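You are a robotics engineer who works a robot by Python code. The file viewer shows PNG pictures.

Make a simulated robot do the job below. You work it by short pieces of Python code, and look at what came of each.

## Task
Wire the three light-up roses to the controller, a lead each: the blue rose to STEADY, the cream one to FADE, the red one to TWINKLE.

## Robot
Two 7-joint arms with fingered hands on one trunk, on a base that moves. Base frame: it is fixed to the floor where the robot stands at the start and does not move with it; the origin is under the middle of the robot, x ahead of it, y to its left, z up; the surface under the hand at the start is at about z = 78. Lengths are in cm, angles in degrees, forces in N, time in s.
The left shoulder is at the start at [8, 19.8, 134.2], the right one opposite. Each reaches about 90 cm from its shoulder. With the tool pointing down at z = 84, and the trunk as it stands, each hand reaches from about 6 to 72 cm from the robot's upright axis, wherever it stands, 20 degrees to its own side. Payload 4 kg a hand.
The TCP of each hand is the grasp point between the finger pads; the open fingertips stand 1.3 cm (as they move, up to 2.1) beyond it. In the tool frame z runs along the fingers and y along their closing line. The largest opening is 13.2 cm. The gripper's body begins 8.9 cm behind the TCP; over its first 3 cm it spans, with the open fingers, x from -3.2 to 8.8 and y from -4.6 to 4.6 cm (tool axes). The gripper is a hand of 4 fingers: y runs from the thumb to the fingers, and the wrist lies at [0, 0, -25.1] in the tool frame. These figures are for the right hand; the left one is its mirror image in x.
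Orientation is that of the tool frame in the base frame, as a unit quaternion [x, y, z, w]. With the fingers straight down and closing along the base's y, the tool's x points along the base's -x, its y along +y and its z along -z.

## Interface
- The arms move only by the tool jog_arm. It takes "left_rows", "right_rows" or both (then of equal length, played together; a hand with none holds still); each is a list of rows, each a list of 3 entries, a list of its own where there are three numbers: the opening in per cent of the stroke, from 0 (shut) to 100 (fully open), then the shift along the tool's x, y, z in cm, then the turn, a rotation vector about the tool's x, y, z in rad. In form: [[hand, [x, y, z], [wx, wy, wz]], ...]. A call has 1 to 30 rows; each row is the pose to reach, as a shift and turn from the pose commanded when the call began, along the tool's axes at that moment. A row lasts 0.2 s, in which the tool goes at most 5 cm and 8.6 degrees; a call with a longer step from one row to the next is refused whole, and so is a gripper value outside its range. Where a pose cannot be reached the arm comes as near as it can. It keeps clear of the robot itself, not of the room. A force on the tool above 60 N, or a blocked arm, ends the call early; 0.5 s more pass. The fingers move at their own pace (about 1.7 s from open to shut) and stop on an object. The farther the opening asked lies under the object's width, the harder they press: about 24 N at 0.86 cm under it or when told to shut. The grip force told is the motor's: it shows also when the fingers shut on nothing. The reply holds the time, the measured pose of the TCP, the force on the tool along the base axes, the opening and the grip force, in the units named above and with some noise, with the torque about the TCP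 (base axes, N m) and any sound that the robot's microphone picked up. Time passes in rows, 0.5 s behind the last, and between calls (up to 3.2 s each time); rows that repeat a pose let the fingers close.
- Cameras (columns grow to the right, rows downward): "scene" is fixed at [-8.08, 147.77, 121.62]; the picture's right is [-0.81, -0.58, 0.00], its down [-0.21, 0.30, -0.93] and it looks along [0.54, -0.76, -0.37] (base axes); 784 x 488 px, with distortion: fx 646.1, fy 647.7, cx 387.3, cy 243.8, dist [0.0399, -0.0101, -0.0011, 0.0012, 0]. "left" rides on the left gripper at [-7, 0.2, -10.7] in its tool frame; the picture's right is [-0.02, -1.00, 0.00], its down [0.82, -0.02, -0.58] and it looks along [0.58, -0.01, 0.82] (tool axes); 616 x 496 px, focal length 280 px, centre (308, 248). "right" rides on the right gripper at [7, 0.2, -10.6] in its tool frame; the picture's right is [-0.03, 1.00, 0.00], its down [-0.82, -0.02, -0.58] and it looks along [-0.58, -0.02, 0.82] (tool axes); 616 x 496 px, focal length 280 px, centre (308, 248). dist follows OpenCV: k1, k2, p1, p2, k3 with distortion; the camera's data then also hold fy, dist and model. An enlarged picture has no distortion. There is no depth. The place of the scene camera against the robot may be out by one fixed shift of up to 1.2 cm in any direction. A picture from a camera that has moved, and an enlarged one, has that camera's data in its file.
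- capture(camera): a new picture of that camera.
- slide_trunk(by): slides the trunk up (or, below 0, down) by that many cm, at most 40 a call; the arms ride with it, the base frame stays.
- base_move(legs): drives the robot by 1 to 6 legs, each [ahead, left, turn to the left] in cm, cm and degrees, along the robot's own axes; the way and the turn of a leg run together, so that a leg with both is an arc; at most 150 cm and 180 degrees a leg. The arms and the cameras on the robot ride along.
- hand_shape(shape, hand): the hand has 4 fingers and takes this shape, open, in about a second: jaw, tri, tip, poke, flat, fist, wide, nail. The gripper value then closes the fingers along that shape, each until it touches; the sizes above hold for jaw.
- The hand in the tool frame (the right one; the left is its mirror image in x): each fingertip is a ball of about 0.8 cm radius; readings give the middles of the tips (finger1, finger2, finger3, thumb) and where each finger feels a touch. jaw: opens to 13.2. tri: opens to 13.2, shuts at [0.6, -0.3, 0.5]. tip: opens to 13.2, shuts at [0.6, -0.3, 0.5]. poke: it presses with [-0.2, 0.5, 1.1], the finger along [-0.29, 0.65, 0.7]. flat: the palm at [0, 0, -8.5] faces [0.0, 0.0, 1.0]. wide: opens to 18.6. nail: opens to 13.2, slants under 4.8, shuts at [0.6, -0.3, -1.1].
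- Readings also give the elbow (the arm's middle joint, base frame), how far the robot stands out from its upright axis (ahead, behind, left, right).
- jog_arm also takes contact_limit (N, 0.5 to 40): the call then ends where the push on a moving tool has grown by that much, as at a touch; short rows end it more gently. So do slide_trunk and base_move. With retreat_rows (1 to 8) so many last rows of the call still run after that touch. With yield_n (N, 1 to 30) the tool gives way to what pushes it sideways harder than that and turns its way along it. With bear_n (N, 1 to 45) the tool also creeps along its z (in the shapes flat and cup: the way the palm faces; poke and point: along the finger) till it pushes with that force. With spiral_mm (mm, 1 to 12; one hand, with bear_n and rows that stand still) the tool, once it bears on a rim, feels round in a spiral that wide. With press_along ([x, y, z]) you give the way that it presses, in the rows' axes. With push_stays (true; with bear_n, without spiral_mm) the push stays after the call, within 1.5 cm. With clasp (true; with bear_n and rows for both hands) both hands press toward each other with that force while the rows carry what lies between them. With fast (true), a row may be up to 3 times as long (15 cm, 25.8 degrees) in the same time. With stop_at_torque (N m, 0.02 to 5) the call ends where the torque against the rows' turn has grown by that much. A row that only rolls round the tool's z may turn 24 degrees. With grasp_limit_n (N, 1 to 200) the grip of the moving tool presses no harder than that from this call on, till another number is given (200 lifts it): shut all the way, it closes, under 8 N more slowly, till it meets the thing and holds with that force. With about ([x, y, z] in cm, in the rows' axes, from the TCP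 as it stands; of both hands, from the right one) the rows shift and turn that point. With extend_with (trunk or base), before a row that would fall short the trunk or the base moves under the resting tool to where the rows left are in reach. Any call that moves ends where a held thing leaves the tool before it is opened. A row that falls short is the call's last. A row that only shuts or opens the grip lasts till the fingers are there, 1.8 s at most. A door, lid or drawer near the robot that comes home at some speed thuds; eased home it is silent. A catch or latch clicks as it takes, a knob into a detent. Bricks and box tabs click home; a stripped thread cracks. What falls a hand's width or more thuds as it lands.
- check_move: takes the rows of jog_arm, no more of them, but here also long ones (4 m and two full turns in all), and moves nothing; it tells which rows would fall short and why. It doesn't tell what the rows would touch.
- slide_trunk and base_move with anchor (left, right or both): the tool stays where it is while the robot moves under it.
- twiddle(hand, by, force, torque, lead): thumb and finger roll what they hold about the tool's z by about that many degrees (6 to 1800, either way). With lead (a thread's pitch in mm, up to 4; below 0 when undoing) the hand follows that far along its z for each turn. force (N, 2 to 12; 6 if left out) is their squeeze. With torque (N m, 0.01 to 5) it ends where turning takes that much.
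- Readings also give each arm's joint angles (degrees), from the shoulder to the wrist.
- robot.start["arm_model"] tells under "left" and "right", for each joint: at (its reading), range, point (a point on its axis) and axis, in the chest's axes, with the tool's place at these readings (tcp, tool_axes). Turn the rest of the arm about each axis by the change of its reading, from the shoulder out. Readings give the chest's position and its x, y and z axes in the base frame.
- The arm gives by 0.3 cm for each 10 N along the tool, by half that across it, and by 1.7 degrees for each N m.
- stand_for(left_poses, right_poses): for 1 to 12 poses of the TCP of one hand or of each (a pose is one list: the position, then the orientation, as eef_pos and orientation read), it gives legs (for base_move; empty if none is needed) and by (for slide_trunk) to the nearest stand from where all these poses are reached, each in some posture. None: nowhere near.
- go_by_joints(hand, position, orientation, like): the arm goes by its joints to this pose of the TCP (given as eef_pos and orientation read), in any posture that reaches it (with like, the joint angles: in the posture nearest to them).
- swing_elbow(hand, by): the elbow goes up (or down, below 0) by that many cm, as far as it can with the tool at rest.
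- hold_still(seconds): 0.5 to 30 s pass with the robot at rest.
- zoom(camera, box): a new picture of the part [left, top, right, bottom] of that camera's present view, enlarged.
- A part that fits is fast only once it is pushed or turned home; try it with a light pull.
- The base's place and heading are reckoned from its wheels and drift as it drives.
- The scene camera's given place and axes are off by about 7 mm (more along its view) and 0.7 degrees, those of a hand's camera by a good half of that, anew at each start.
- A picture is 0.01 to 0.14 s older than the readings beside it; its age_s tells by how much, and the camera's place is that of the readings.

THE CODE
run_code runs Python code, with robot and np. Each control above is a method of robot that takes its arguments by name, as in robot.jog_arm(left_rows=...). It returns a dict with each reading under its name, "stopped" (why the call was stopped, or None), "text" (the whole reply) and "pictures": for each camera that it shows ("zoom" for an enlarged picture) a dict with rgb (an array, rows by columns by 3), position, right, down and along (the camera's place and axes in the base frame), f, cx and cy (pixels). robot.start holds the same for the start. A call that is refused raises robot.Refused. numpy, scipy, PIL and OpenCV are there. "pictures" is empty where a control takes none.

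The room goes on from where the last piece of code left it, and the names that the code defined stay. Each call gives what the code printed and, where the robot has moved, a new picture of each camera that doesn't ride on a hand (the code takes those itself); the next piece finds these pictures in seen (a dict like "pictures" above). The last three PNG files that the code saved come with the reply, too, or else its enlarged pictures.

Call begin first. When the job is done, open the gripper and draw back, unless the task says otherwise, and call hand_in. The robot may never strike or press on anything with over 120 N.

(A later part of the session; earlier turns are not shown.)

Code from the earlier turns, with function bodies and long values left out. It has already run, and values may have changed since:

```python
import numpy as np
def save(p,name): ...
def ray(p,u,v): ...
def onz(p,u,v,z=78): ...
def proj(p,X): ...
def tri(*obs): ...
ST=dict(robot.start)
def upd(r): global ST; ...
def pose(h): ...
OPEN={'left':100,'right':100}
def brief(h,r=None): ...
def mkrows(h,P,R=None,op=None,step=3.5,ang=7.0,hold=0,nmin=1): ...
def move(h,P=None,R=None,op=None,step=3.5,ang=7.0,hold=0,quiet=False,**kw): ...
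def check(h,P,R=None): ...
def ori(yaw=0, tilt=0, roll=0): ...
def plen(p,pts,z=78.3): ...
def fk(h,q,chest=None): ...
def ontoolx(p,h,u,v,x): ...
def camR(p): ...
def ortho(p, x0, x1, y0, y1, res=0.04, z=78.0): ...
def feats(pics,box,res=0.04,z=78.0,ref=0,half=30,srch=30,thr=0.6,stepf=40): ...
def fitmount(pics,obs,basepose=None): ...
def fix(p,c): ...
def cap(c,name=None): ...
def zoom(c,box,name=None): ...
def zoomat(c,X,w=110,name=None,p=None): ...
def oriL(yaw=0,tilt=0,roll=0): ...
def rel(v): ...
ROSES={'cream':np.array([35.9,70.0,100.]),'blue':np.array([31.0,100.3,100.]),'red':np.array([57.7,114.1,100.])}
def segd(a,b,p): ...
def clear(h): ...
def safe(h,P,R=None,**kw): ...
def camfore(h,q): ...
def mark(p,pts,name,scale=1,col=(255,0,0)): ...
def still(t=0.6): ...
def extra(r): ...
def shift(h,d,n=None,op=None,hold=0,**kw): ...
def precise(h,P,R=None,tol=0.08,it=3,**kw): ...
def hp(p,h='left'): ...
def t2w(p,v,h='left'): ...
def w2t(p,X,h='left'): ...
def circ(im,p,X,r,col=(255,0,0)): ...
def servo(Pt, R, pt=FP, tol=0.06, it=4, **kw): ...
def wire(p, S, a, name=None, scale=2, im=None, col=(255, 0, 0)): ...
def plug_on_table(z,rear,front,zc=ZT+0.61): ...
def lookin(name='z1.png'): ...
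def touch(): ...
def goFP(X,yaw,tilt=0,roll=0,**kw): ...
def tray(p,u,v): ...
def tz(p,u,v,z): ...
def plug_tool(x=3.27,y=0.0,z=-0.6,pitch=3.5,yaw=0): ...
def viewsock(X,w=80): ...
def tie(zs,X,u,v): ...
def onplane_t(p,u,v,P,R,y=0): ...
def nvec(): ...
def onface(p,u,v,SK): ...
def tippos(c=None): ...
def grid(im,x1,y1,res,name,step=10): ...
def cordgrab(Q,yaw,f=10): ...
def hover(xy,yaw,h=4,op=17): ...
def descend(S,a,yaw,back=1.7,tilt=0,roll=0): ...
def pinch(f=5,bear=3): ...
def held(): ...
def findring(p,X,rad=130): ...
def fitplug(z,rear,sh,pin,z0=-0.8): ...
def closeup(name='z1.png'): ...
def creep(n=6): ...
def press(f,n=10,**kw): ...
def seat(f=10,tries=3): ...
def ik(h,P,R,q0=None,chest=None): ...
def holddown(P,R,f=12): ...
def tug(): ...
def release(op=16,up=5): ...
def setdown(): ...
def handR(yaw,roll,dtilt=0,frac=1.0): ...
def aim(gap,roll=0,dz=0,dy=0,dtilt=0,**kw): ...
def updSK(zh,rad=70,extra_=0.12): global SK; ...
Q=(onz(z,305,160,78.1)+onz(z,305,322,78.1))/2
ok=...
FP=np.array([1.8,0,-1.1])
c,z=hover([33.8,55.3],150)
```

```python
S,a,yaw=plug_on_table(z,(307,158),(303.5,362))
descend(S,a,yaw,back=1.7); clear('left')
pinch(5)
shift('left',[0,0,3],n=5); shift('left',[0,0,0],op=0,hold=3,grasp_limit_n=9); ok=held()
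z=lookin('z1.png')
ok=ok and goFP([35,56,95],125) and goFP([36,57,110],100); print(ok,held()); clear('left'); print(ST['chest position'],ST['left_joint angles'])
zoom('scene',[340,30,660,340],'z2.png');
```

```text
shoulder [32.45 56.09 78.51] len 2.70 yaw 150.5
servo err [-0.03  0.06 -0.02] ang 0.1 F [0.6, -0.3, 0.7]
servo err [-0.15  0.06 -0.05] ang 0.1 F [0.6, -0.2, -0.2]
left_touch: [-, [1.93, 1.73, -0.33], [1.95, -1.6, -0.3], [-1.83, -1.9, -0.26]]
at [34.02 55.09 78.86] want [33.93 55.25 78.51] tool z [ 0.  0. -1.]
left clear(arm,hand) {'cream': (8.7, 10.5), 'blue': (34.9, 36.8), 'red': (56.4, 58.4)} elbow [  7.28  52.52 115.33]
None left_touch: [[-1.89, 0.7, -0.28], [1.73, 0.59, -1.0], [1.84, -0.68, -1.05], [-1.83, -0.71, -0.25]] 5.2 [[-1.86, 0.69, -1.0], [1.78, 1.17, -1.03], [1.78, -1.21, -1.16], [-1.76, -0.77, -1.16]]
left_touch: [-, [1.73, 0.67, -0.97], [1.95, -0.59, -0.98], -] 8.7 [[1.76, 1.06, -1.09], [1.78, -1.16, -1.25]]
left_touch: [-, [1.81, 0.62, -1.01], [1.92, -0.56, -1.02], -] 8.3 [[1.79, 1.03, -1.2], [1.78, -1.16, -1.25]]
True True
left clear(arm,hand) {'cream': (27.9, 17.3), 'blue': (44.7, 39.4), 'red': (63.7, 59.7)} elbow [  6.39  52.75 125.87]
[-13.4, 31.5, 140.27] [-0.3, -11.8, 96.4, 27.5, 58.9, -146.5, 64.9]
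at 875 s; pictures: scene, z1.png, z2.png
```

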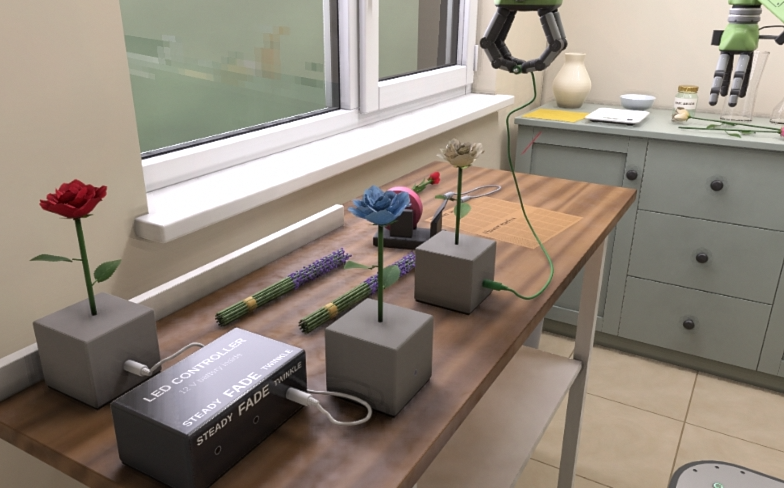

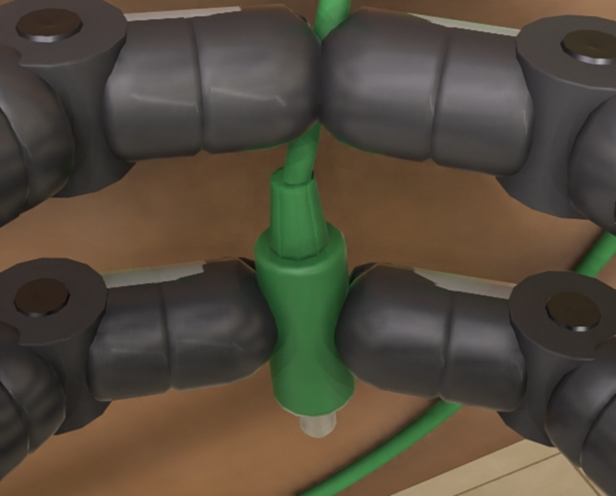

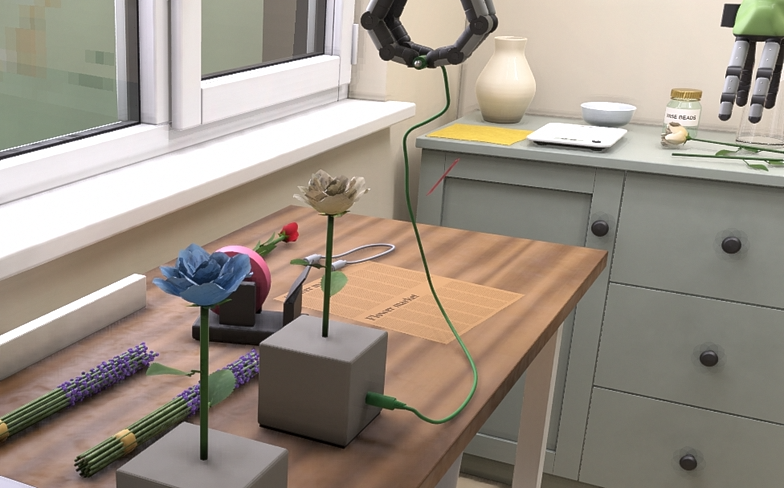

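```python
r=upd(robot.base_move(legs=[[-11,0,0],[0,27,0]])); print(r['stopped'],ST['robot x, y, heading']); brief('left'); print(held())
a_=zoom('scene',[300,30,700,440],'z1.png')
r=upd(robot.base_move(legs=[[19,5,0]])); print(r['stopped'],ST['robot x, y, heading']); brief('left'); print(held()); clear('left')
zoom('scene',[240,30,640,440],'z2.png');
```

```text
None [-26.58, 57.22, 4.6]
left p [ 22.82  81.06 108.8 ] z [-0.  0. -1.] x [-0.18  0.98  0.  ] F [-0.3, -0.1, 0.0] w 0.13 g 9.2 stop None
left_touch: [-, [1.78, 0.63, -0.99], [1.93, -0.55, -1.0], -] 8.5 [[1.79, 1.03, -1.2], [1.78, -1.16, -1.25]]
True
None [-7.97, 63.6, 4.7]
left p [ 41.64  87.47 108.53] z [-0.  0. -1.] x [-0.18  0.98  0.  ] F [-0.6, 0.5, -0.8] w 0.13 g 8.7 stop None
left_touch: [-, [1.75, 0.6, -0.98], [1.89, -0.55, -0.9], -] 9.3 [[1.79, 1.03, -1.2], [1.78, -1.16, -1.25]]
True
left clear(arm,hand) {'cream': (25.5, 17.5), 'blue': (23.2, 15.9), 'red': (38.0, 30.0)} elbow [ 11.79  85.04 125.85]
at 882 s; pictures: scene, z1.png, z2.png
```

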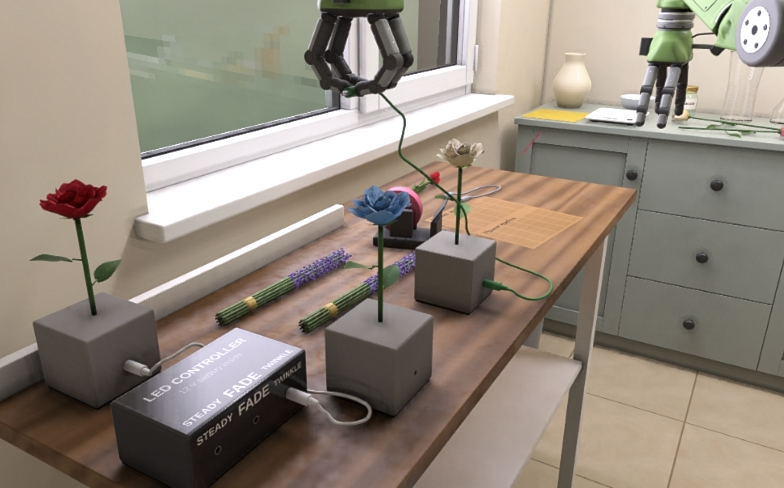

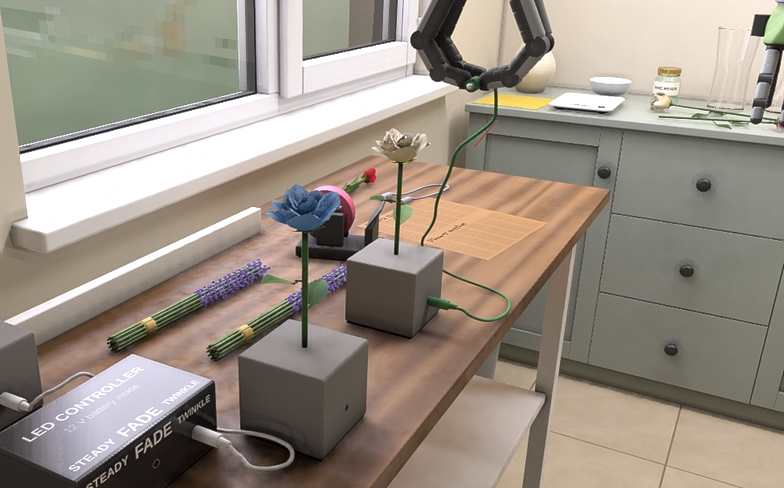

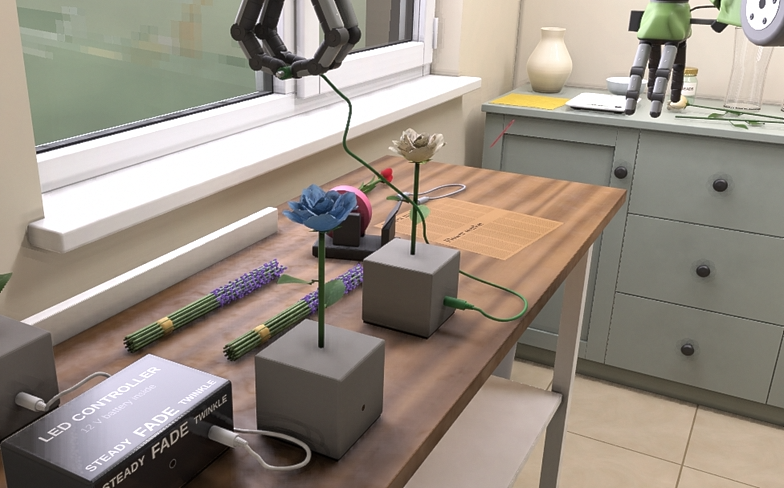

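```python
r=upd(robot.base_move(legs=[[-22,0,0]])); print(r['stopped'],ST['robot x, y, heading']); print(held())
r=upd(robot.base_move(legs=[[0,22,0]])); print(r['stopped'],ST['robot x, y, heading']); brief('left'); print(held())
zoom('scene',[300,30,740,470],'z1.png'); lookin('z2.png');
```

```text
None [-29.93, 62.22, 4.7]
left_touch: [-, [1.81, 0.53, -1.0], [1.89, -0.58, -0.9], -] 8.8 [[1.79, 1.03, -1.2], [1.78, -1.16, -1.25]]
True
None [-31.89, 83.91, 4.5]
left p [ 17.92 107.86 108.76] z [ 0. -0. -1.] x [-0.18  0.98 -0.  ] F [0.1, 0.0, 0.0] w 0.13 g 8.8 stop None
left_touch: [-, [1.81, 0.55, -1.01], [1.92, -0.6, -0.9], -] 9.6 [[1.79, 1.03, -1.2], [1.78, -1.16, -1.25]]
True
at 890 s; pictures: scene, z1.png, z2.png
```

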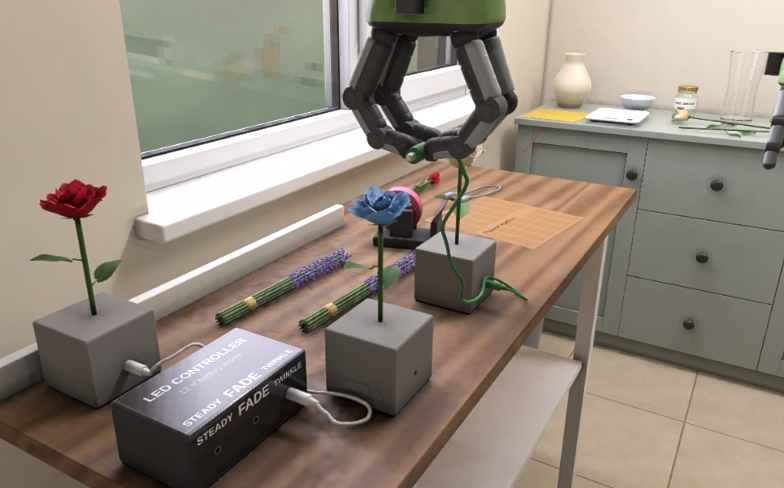

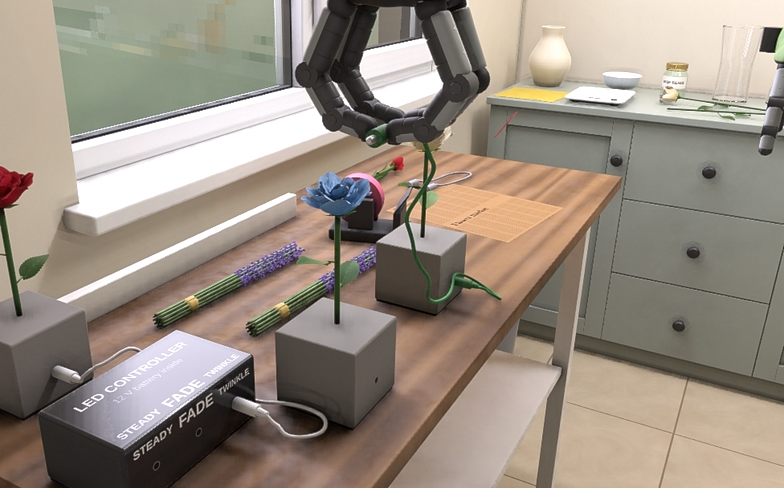

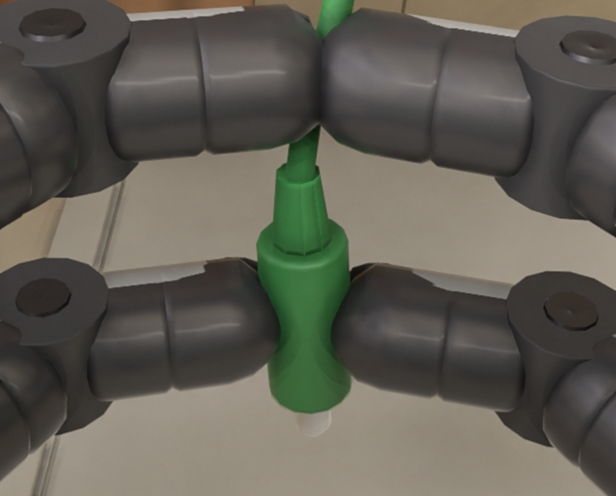

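```python
brief('right')
ok=safe('right',[14,58,97],ori(45,10),op=100,quiet=True); upd(robot.hold_still(seconds=0.6))
cr=cap('right','r.png'); zoomat('right',[24,76,83],240,'z1.png',cr);
```

```text
right p [ 1.63 39.06 99.03] z [-0.01 -0.01 -1.  ] x [-1.   -0.07  0.01] F [0.5, 0.8, 0.9] w 13.15 g 0.1 stop None
at 893 s; pictures: scene, r.png, z1.png
```

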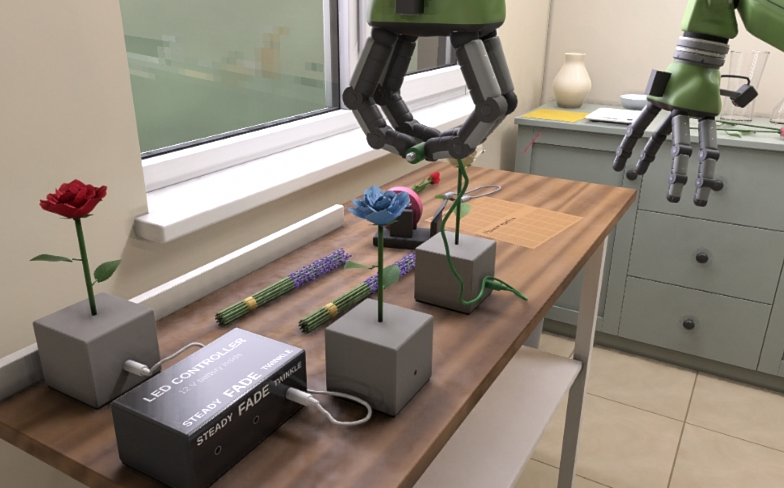

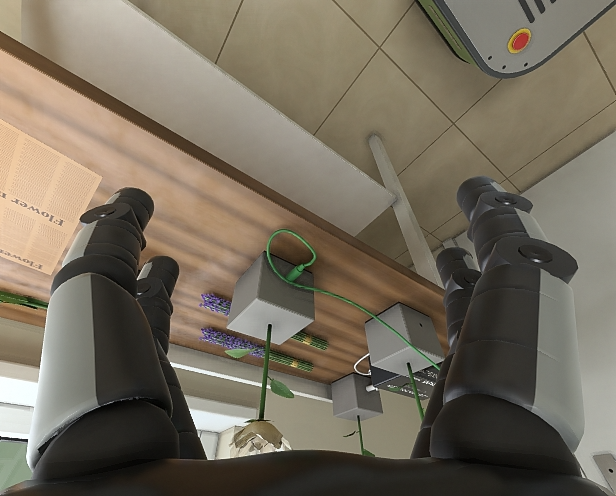

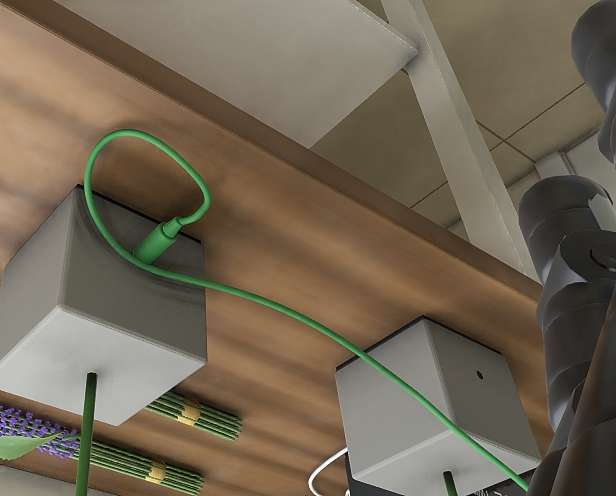

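```python
safe('right',rel([30,-47,97]),ori(5,0),op=3,quiet=True,hold=3)
r=upd(robot.base_move(legs=[[0,-23,0],[22,0,0]])); print(r['stopped'],ST['robot x, y, heading']); brief('left'); print(held())
ok=goFP([45,90,102],92); clear('left')
zoom('scene',[240,60,640,440],'z1.png')
r=upd(robot.base_move(legs=[[0,22,0]])); print(r['stopped'],ST['robot x, y, heading']); brief('left'); print(held()); clear('left')
zoom('scene',[140,60,600,460],'z2.png'); cap('left','l.png');
```

```text
None [-7.52, 62.5, 4.6]
left p [ 42.5   86.42 108.56] z [-0.  0. -1.] x [-0.18  0.98  0.  ] F [-0.7, -0.3, 0.0] w 0.13 g 9.1 stop None
left_touch: [-, [1.7, 0.46, -1.01], [1.9, -0.61, -0.95], -] 8.7 [[1.79, 1.03, -1.2], [1.78, -1.16, -1.25]]
True
left clear(arm,hand) {'cream': (19.7, 14.5), 'blue': (17.3, 12.4), 'red': (31.0, 24.8)} elbow [ 14.65  84.72 121.52]
None [-9.53, 84.76, 5.0]
left p [ 42.98 110.39 100.85] z [-0.  0. -1.] x [-0.04  1.    0.  ] F [-0.2, 0.2, -0.5] w 0.13 g 8.7 stop None
left_touch: [-, [1.78, 0.45, -0.87], [1.94, -0.56, -0.85], -] 8.8 [[1.79, 1.03, -1.2], [1.78, -1.16, -1.25]]
True
left clear(arm,hand) {'cream': (35.5, 33.5), 'blue': (17.4, 13.0), 'red': (21.5, 11.5)} elbow [ 12.81 106.5  121.7 ]
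at 906 s; pictures: scene, z1.png, z2.png, l.png
```

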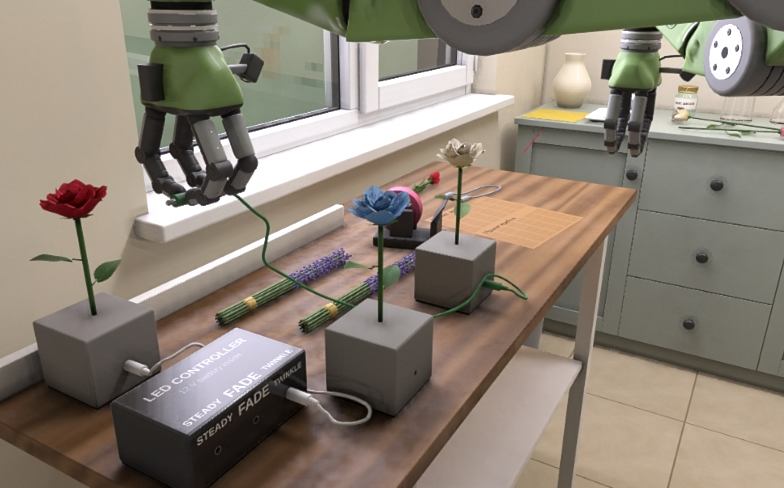

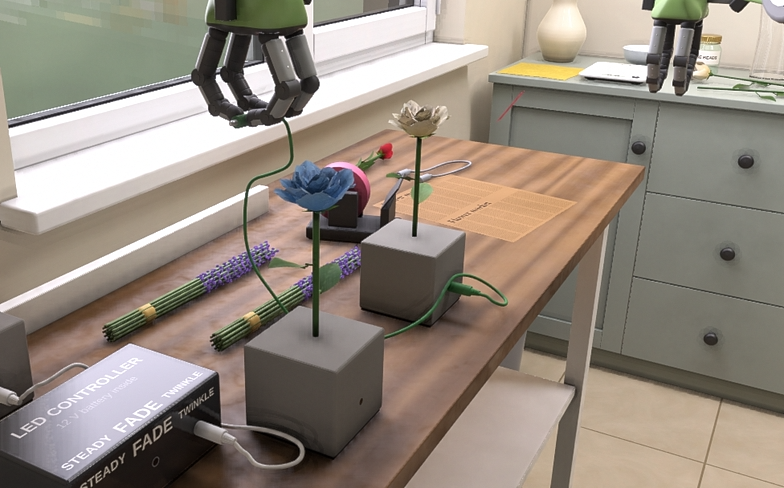

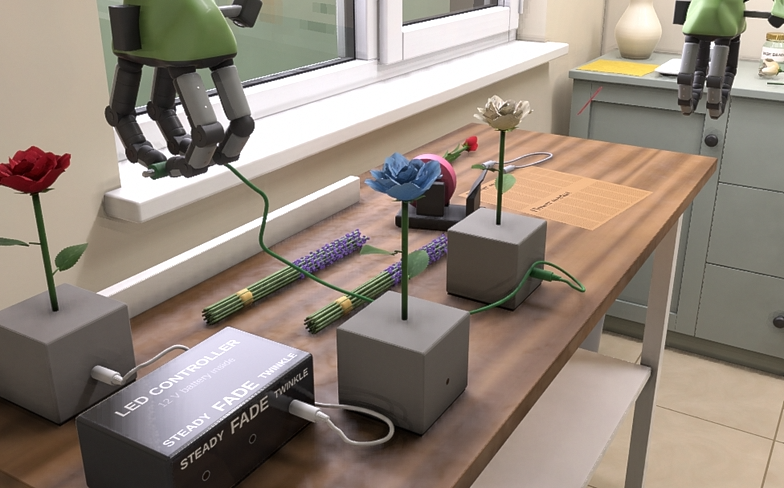

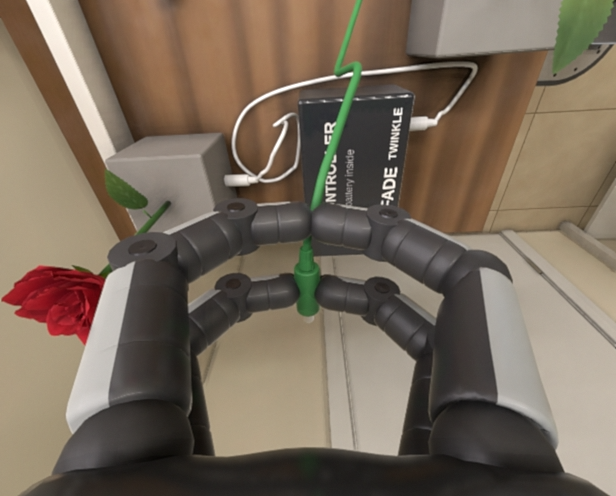

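```python
c=cap('left'); k1,k2=onz(c,299,99,84.85),onz(c,414,93,84.85); print('ctrl right end',k1,k2,'blue BL',onz(c,409,56,78.3),'TW plug',onz(c,428,123,81.45))
ok=goFP([42,115,92],70) and goFP([41,115,89],35) and goFP([39,115,88.5],10,3); print(ok,held()); clear('left')
r=upd(robot.base_move(legs=[[-3,13,0]],anchor='left')); print(r['stopped'],ST['robot x, y, heading']); brief('left')
ok=ok and goFP([30,114.5,88],7,3); still(0.7); clear('left'); print(held())
cA=cap('left','l.png'); zoom('scene',[140,160,600,480],'z2.png');
```

```text
ctrl right end [ 43.96 106.35  84.85] [ 34.19 105.27  84.85] blue BL [ 33.36 102.74  78.3 ] TW plug [ 30.85 108.15  81.45]
left_touch: [-, [1.82, 0.49, -0.9], [1.94, -0.62, -0.9], -] 8.8 [[1.79, 1.03, -1.2], [1.78, -1.16, -1.25]]
True True
left clear(arm,hand) {'cream': (34.4, 36.0), 'blue': (10.7, 10.7), 'red': (16.0, 13.9)} elbow [  5.99 106.98 112.97]
None [-13.22, 97.3, 5.2]
left p [ 37.08 114.96  87.49] z [ 0.06  0.01 -1.  ] x [0.98 0.17 0.06] F [0.7, -0.4, -0.4] w 0.13 g 8.8 stop None
left clear(arm,hand) {'cream': (36.0, 36.3), 'blue': (11.7, 9.9), 'red': (24.0, 23.1)} elbow [ -3.88 117.18 112.77]
left_touch: [-, [1.67, 0.57, -0.91], [1.92, -0.56, -0.75], -] 9.5 [[1.79, 1.03, -1.2], [1.78, -1.16, -1.25]]
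True
at 918 s; pictures: scene, l.png, z2.png
```

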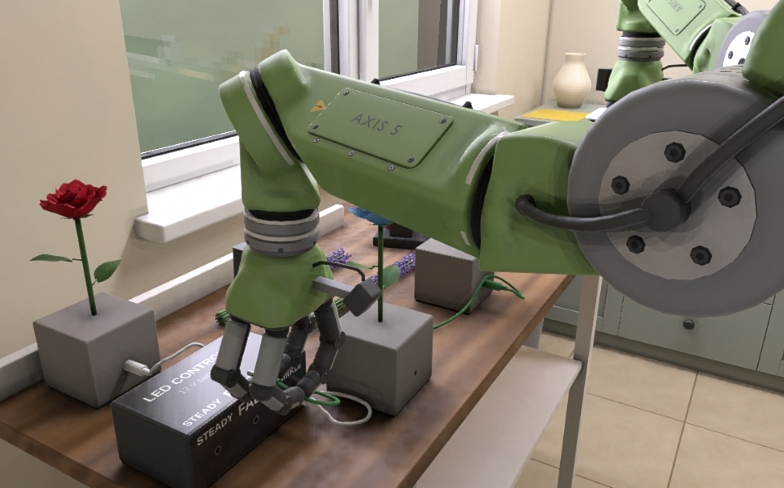

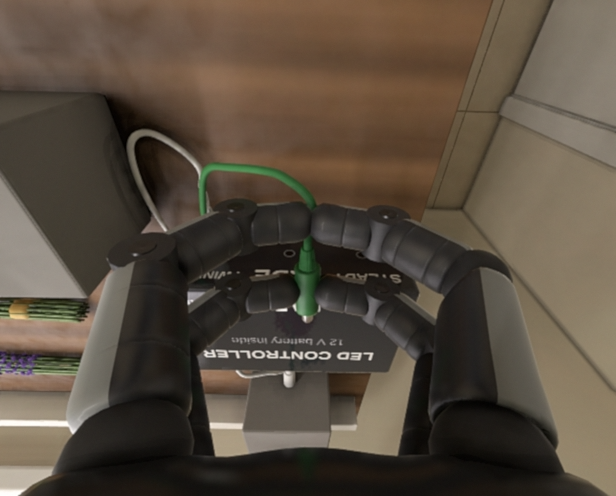

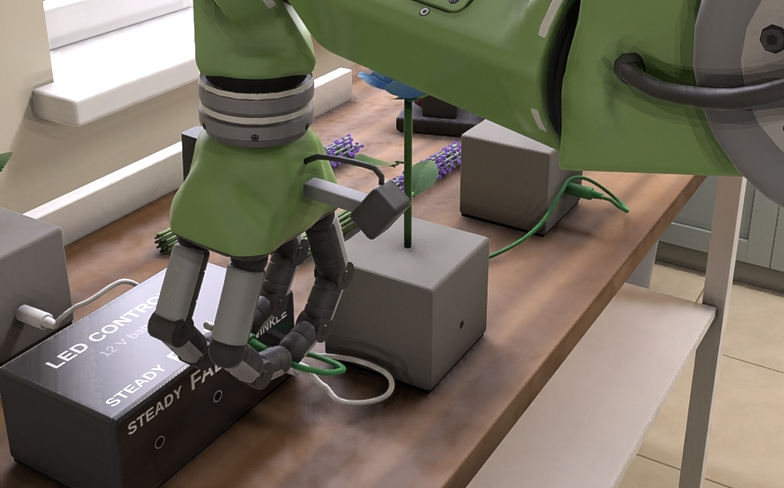

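```python
ROSES={'cream':np.array([34.4,71.7,100.]),'blue':np.array([29.7,97.8,100.]),'red':np.array([56.2,115.6,100.])}
FA0=onz(cA,289,254,81.45); ST0=onz(cA,360.5,254,81.45); print(FA0,ST0,np.degrees(np.arctan2(-(ST0-FA0)[0],(ST0-FA0)[1])))
def right_in():
    for P,R in [(rel([40,-38,101]),ori(45,8)),(rel([53,-33,106]),ori(70,10)),([46,80,109],ori(90,10)),([44,100,106],ori(97,7)),([43.5,107,96],ori(97,6))]:
        if not safe('right',P,R,quiet=True,step=2.5): return False
        clear('right')
    return True
ok=right_in(); print(ok,ST['chest position']); brief('left'); print(held())
upd(robot.hold_still(seconds=0.6)); cr=cap('right'); zr=zoom('right',[208,70,458,270],'z1.png')
```

```text
[ 33.33 113.62  81.45] [ 32.58 118.8   81.45] 8.286467937381966
right clear(arm,hand) {'cream': (19.1, 8.0), 'blue': (28.9, 30.2), 'red': (57.7, 54.0)} elbow [  2.2   74.7  116.13]
right clear(arm,hand) {'cream': (18.0, 10.1), 'blue': (25.9, 28.6), 'red': (51.4, 45.1)} elbow [ 12.84  73.3  120.99]
right clear(arm,hand) {'cream': (20.5, 15.6), 'blue': (24.3, 24.0), 'red': (44.4, 35.5)} elbow [ 16.52  77.21 124.77]
right clear(arm,hand) {'cream': (21.7, 25.4), 'blue': (17.9, 13.7), 'red': (28.6, 18.2)} elbow [ 16.92  86.21 122.81]
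right clear(arm,hand) {'cream': (21.3, 28.8), 'blue': (11.3, 9.6), 'red': (18.2, 9.9)} elbow [ 16.55  89.43 119.5 ]
True [-13.21, 97.48, 140.74]
left p [ 28.18 114.39  86.67] z [ 0.05  0.01 -1.  ] x [0.99 0.12 0.05] F [0.2, 1.1, -0.8] w 0.13 g 9.0 stop None
left_touch: [-, [1.73, 0.56, -0.83], [1.91, -0.59, -0.88], -] 8.8 [[1.79, 1.03, -1.2], [1.78, -1.16, -1.25]]
True
at 929 s; pictures: scene, z1.png
```

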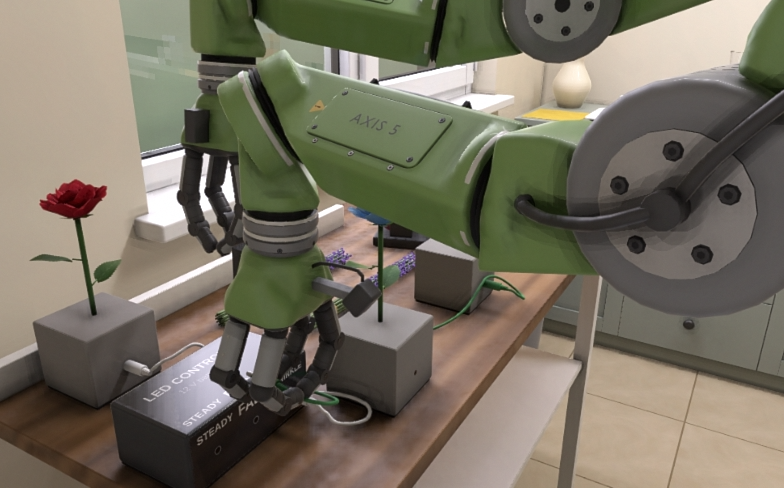

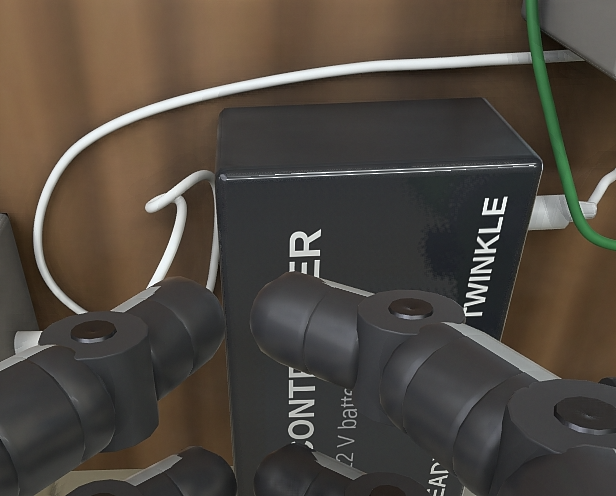

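```python
t1,t2=onz(zr,216,174,84.85),onz(zr,543,163,84.85); cy=np.degrees(np.arctan2(*(t1-t2)[[1,0]])); print(t1,t2,cy)
YAW=6.4; n=nvec(); l=np.array([-n[1],n[0],0]); PR=(t1+t2)/2+2.3*n+5.5*l
ok=holddown(np.array([PR[0],PR[1],86.2]),ori(96,6))
shift('left',[0,0,0],op=0,hold=2,grasp_limit_n=12)
ROLL=-12
ok=ok and goFP(FA0-n*5+[0,0,2.5],6.4,2,ROLL) and goFP(FA0-n*4.6+[0,0,0.3],6.4,2,ROLL,contact_limit=3); print(held(),ST['right_wrist_force'])
zin=zoom('left',[268,255,348,335],'z1.png'); v=viewsock(FA0); mark(v[0],[FA0],'z2.png'); cap('left','l.png');
```

```text
[ 44.2  106.52  84.85] [ 34.61 105.29  84.85] 7.27795529240202
right clear(arm,hand) {'cream': (22.5, 32.1), 'blue': (7.3, 10.0), 'red': (12.4, 9.0)} elbow [ 16.08  91.93 118.48]
STOP stopped in row 7 (right hand): the force on the tool changed by as much as was asked; the commanded pose now lies on the row's line, as far along as the tool got
right at [ 41.27 111.61  86.72] [0.3, -0.5, 0.3]
['right_mean force: [-1.83, -0.94, 10.74]', 'right_touch: [[2.29, 0.72, 1.37], -, -, [2.36, -1.1, 1.4]]'] None [ 41.26 111.69  86.62]
right clear(arm,hand) {'cream': (22.6, 31.8), 'blue': (6.3, 9.7), 'red': (11.3, 9.1)} elbow [ 16.42  92.07 118.86]
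left_touch: [-, [1.69, 0.54, -0.8], [1.8, -0.5, -0.84], -] 11.9 [[1.8, 1.11, -1.1], [1.77, -1.06, -1.11]]
True [-0.3, -0.5, 12.0]
  ring [ 24.94 324.5  263.5    0.73]
at 940 s; pictures: scene, z1.png, z2.png, l.png
```

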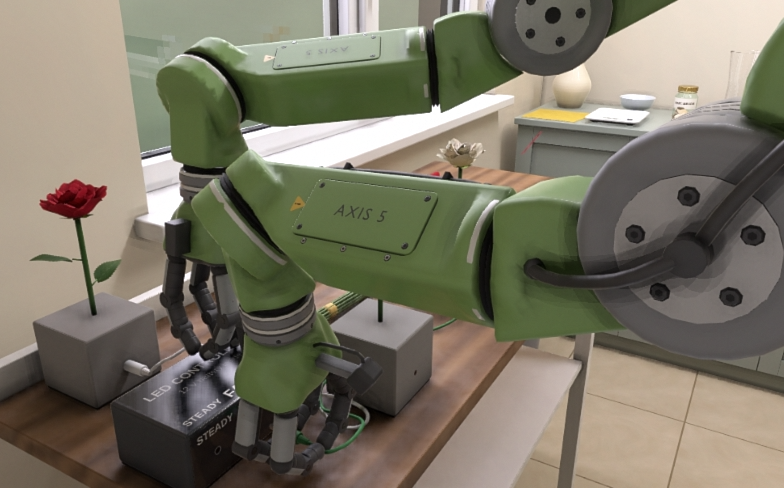

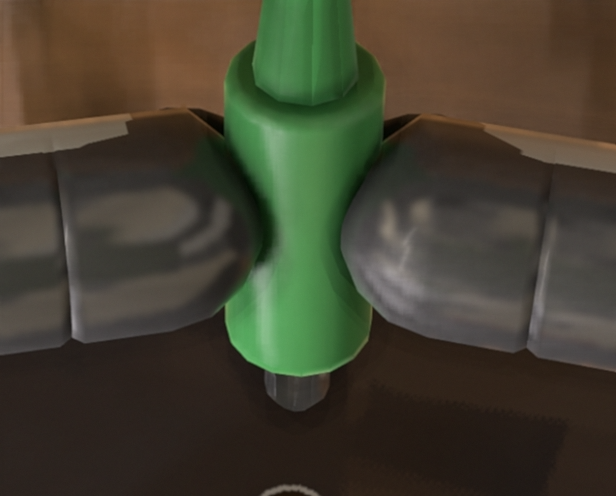

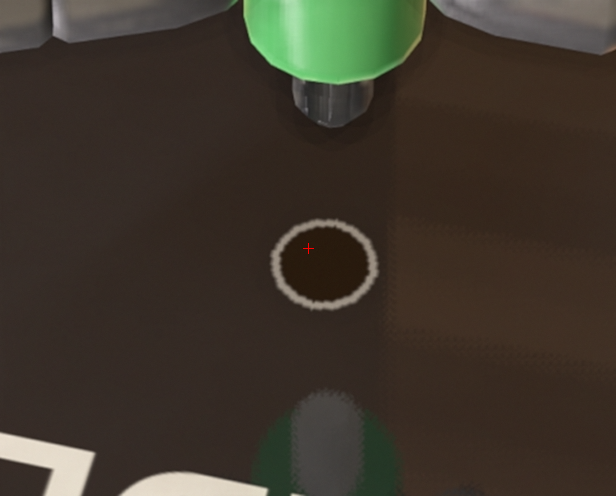

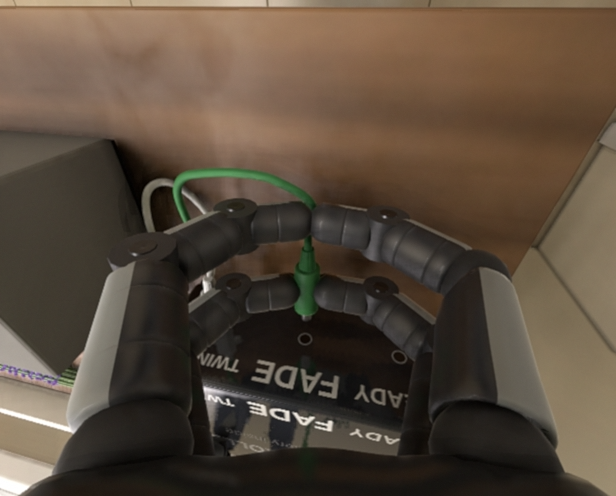

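```python
import inspect
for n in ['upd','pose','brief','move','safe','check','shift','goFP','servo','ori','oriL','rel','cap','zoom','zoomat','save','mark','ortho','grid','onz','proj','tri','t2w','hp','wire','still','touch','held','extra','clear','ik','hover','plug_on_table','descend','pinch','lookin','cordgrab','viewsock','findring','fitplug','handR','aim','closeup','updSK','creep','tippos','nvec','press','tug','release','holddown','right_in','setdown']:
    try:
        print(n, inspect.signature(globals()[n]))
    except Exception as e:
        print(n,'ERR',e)
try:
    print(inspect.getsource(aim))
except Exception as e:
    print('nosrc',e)
print(v)
brief()
print(ROLL,YAW,FP)
save(zin,'zin.png') if False else None
```

```text
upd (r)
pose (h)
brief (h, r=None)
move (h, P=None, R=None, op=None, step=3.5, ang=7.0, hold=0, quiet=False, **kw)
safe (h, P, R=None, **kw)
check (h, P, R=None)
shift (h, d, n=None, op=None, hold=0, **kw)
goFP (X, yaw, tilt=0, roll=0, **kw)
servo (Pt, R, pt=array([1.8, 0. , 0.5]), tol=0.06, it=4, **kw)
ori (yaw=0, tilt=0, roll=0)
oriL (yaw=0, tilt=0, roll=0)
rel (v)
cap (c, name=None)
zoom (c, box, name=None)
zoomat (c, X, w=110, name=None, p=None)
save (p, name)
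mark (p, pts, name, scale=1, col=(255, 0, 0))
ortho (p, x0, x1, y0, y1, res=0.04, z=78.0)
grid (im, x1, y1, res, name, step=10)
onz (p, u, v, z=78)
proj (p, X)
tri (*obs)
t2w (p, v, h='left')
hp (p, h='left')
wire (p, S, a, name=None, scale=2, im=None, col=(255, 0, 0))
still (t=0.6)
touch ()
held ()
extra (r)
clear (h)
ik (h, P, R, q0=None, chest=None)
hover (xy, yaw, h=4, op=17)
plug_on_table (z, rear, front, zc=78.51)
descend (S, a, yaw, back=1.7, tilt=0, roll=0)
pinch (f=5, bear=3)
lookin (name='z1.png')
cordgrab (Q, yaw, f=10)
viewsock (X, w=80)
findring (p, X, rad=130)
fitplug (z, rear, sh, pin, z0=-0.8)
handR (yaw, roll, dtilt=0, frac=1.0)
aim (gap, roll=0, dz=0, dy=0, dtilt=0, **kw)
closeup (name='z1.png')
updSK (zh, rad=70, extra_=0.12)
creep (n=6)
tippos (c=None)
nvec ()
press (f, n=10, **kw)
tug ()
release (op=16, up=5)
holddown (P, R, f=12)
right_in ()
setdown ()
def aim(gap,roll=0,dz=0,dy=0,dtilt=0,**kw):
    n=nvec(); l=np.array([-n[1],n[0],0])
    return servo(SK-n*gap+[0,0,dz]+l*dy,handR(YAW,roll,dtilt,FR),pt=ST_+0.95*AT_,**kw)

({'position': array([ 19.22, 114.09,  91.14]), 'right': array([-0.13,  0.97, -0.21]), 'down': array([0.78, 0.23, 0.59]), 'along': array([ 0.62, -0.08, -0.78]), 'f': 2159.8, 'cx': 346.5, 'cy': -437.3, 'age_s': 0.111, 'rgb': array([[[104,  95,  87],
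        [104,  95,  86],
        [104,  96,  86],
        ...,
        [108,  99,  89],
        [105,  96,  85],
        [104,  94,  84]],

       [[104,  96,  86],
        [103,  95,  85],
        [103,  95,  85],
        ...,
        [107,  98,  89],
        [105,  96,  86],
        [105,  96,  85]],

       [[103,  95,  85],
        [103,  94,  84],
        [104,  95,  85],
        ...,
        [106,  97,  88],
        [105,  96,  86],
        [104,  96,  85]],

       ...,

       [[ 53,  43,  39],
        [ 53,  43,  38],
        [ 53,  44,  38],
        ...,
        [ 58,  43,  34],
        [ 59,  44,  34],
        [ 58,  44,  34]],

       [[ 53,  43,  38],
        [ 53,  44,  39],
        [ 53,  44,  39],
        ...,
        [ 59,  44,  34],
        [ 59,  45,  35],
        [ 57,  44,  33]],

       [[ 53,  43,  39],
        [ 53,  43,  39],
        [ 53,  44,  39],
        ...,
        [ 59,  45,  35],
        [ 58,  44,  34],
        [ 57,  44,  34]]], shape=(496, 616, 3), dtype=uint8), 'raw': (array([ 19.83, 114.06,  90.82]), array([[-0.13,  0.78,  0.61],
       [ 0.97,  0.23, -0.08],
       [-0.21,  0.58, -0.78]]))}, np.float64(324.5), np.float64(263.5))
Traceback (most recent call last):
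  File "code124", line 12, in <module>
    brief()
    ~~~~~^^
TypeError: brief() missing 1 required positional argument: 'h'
at 940 s; pictures: none, as the robot has not moved
```

```python
ST_,AT_=fitplug(zin,(303,126),(298,376),(297,411),-0.78)
SK=onz(v[0],v[1],v[2],81.47); FR=1.0; YAW=6.9
print(SK, tippos())
aim(0.5,ROLL,contact_limit=3); clear('left')
zh=closeup(); updSK(zh); print(tippos())
save(cap('left'),'l.png')
```

```text
S [ 3.4  -0.01 -0.79] pitch -0.2 yaw -0.2 res [-0.05  0.69  0.19 -2.2  -0.14  1.45]
[ 33.43 113.76  81.47] [-1.84  0.05 -0.  ]
servo err [0.03 0.1  0.05] ang 0.3 F [0.5, 0.3, -0.9]
left clear(arm,hand) {'cream': (38.0, 37.6), 'blue': (11.9, 11.7), 'red': (20.1, 21.4)} elbow [ -2.39 117.7  111.53]
ring [ 19.89 289.5  292.5    0.73] SK [ 33.47 113.63  81.34]
[-0.56  0.03  0.08]
at 944 s; pictures: scene, z1.png, l.png
```

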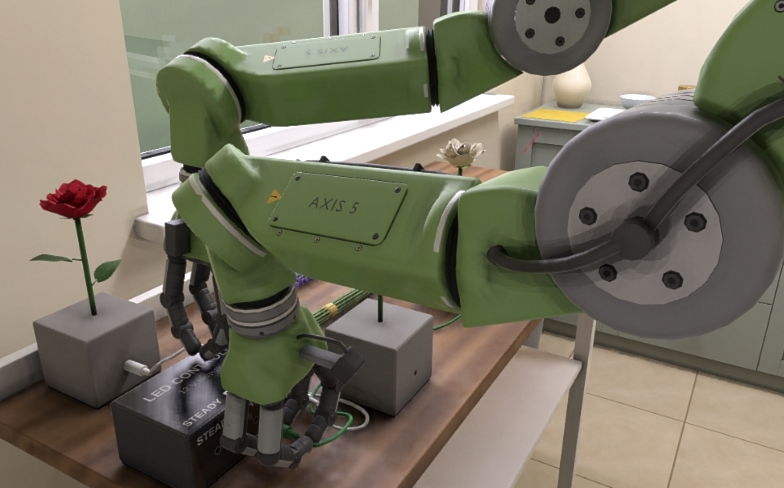

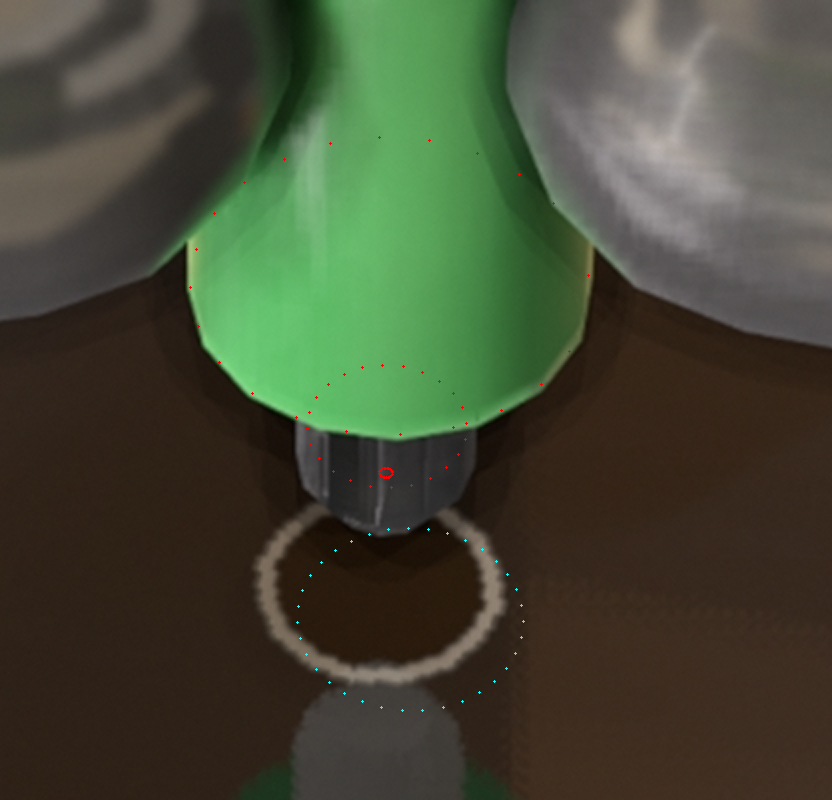

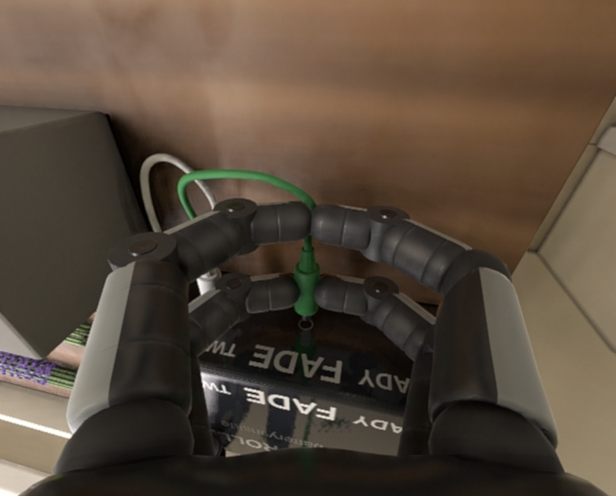

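```python
aim(0.3,ROLL,contact_limit=3,tol=0.05); creep(); zh=closeup()
print(findring(zh,SK,70))
```

```text
servo err [ 0.11 -0.02 -0.11] ang 0.3 F [0.3, -0.6, -0.7]
[-0.16  0.06  0.08] [ 0.03 -0.32 -0.37]
[-0.11  0.07  0.14] [-0.92  0.53 -0.6 ]
[-0.07  0.08  0.03] [-2.57 -0.43  0.03]
(np.float32(13.764875), np.float64(295.5), np.float64(231.5), np.float64(0.7500000000000001))
at 951 s; pictures: scene, z1.png
```

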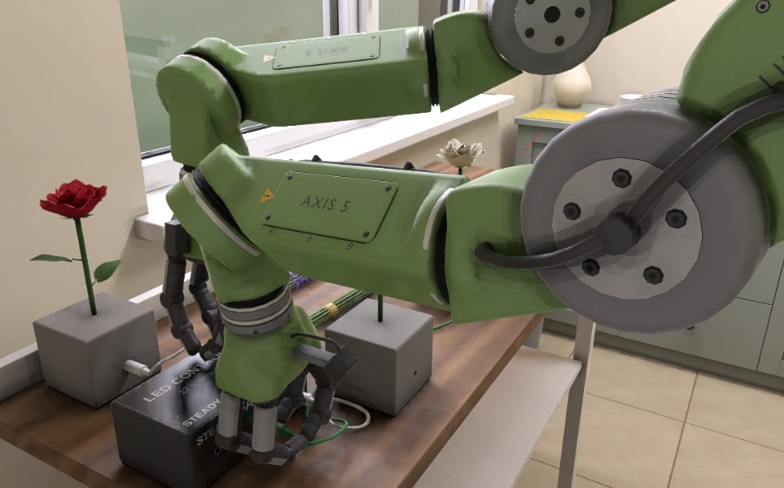

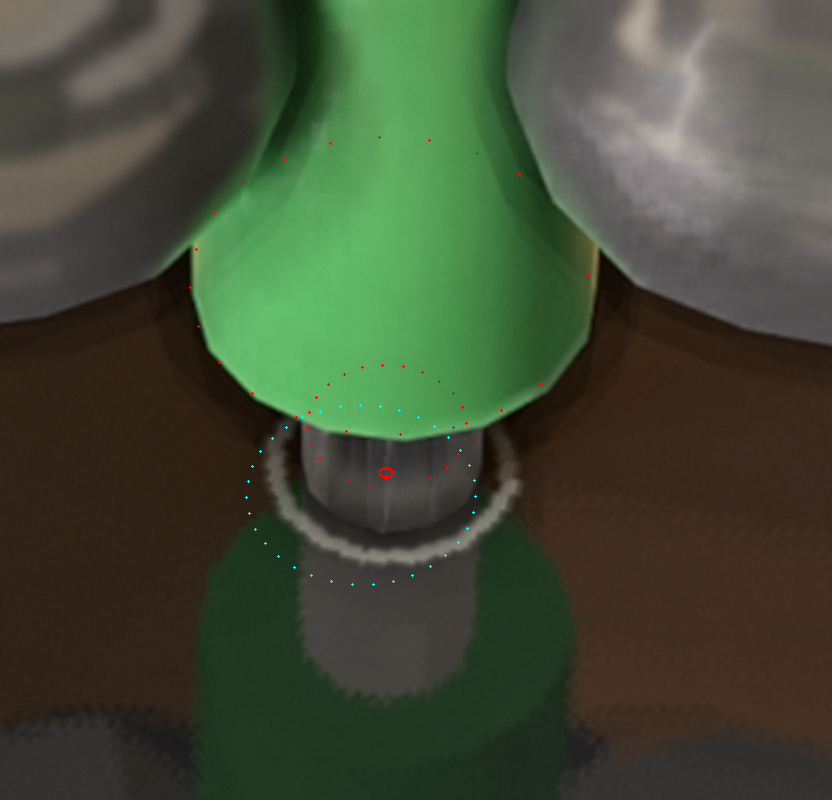

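```python
sn=press(6,8)
for f in (8,9,10,11):
    if sn: break
    sn=press(f,10)
    print('   right',pose('right')[0],ST['right_wrist_force'])
zh=closeup(); print(sn)
```

```text
press 6 tip [0.3  0.05 0.07] F [-4.19, -0.76, 0.07] [] None left_touch: [-, [1.94, 0.61, -0.8], [1.9, -0.47, -0.82], -]
press 8 tip [ 0.41  0.11 -0.06] F [-7.11, -1.12, 0.58] [] None left_touch: [-, [1.82, 0.51, -0.78], [1.84, -0.56, -0.76], -]
   right [ 41.39 111.54  86.61] [0.8, 0.8, 11.3]
press 9 tip [ 0.46  0.13 -0.06] F [-8.49, -1.06, 1.12] [] None left_touch: [-, [1.84, 0.57, -0.83], [1.64, -0.56, -0.86], -]
   right [ 41.42 111.55  86.61] [2.0, 0.1, 12.3]
press 10 tip [ 0.55  0.06 -0.01] F [-9.35, -1.22, 0.89] [] None left_touch: [-, [1.72, 0.59, -0.83], [1.76, -0.46, -0.8], -]
   right [ 41.41 111.55  86.6 ] [1.3, 0.7, 11.5]
press 11 tip [ 0.73  0.07 -0.09] F [-10.14, -1.28, 1.41] [] None left_touch: [-, [1.68, 0.67, -0.89], [1.7, -0.43, -0.81], -]
   right [ 41.4  111.55  86.6 ] [1.0, 0.8, 11.8]
False
at 963 s; pictures: scene, z1.png
```

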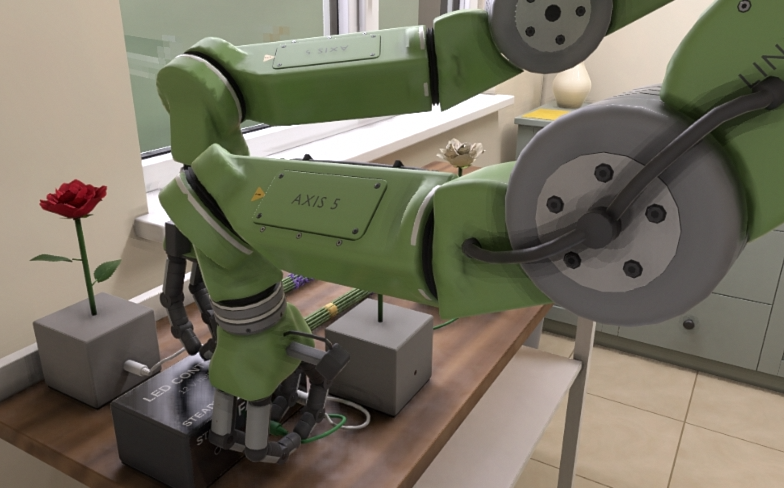

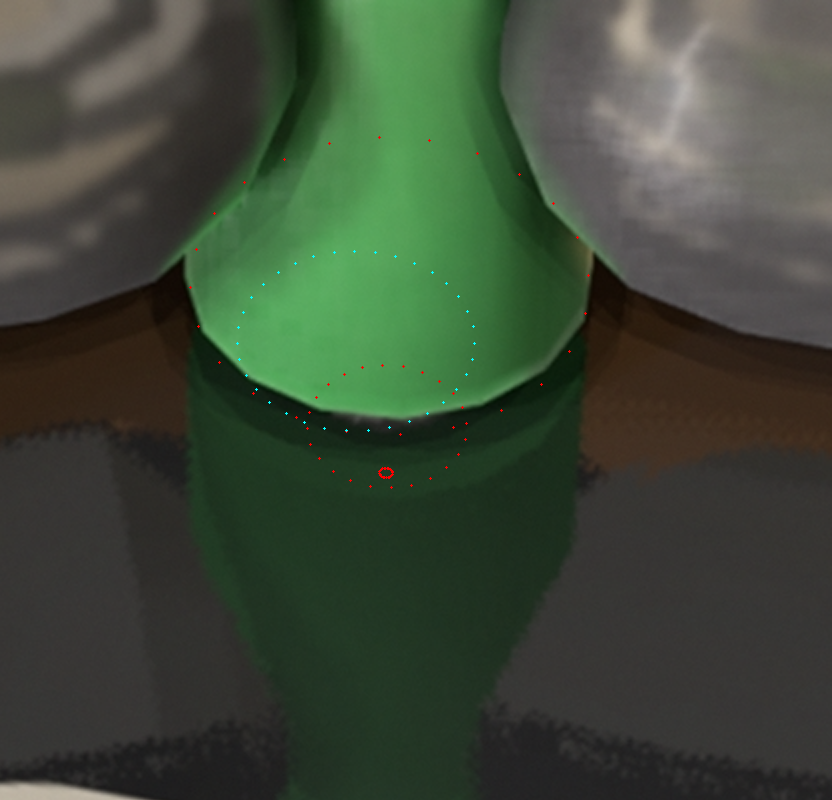

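```python
for f in (11,11.5,12):
    sn=press(f,10)
    print('   right',pose('right')[0],ST['right_wrist_force'])
    if sn: break
zh=closeup(); print(sn)
```

```text
press 11 tip [1.06 0.12 0.03] F [-10.02, -0.53, 1.81] ['heard: snap'] None left_touch: [-, [1.71, 0.47, -0.74], [1.66, -0.51, -0.82], -]
   right [ 41.42 111.55  86.59] [2.7, 1.1, 12.0]
True
at 965 s; pictures: scene, z1.png
```

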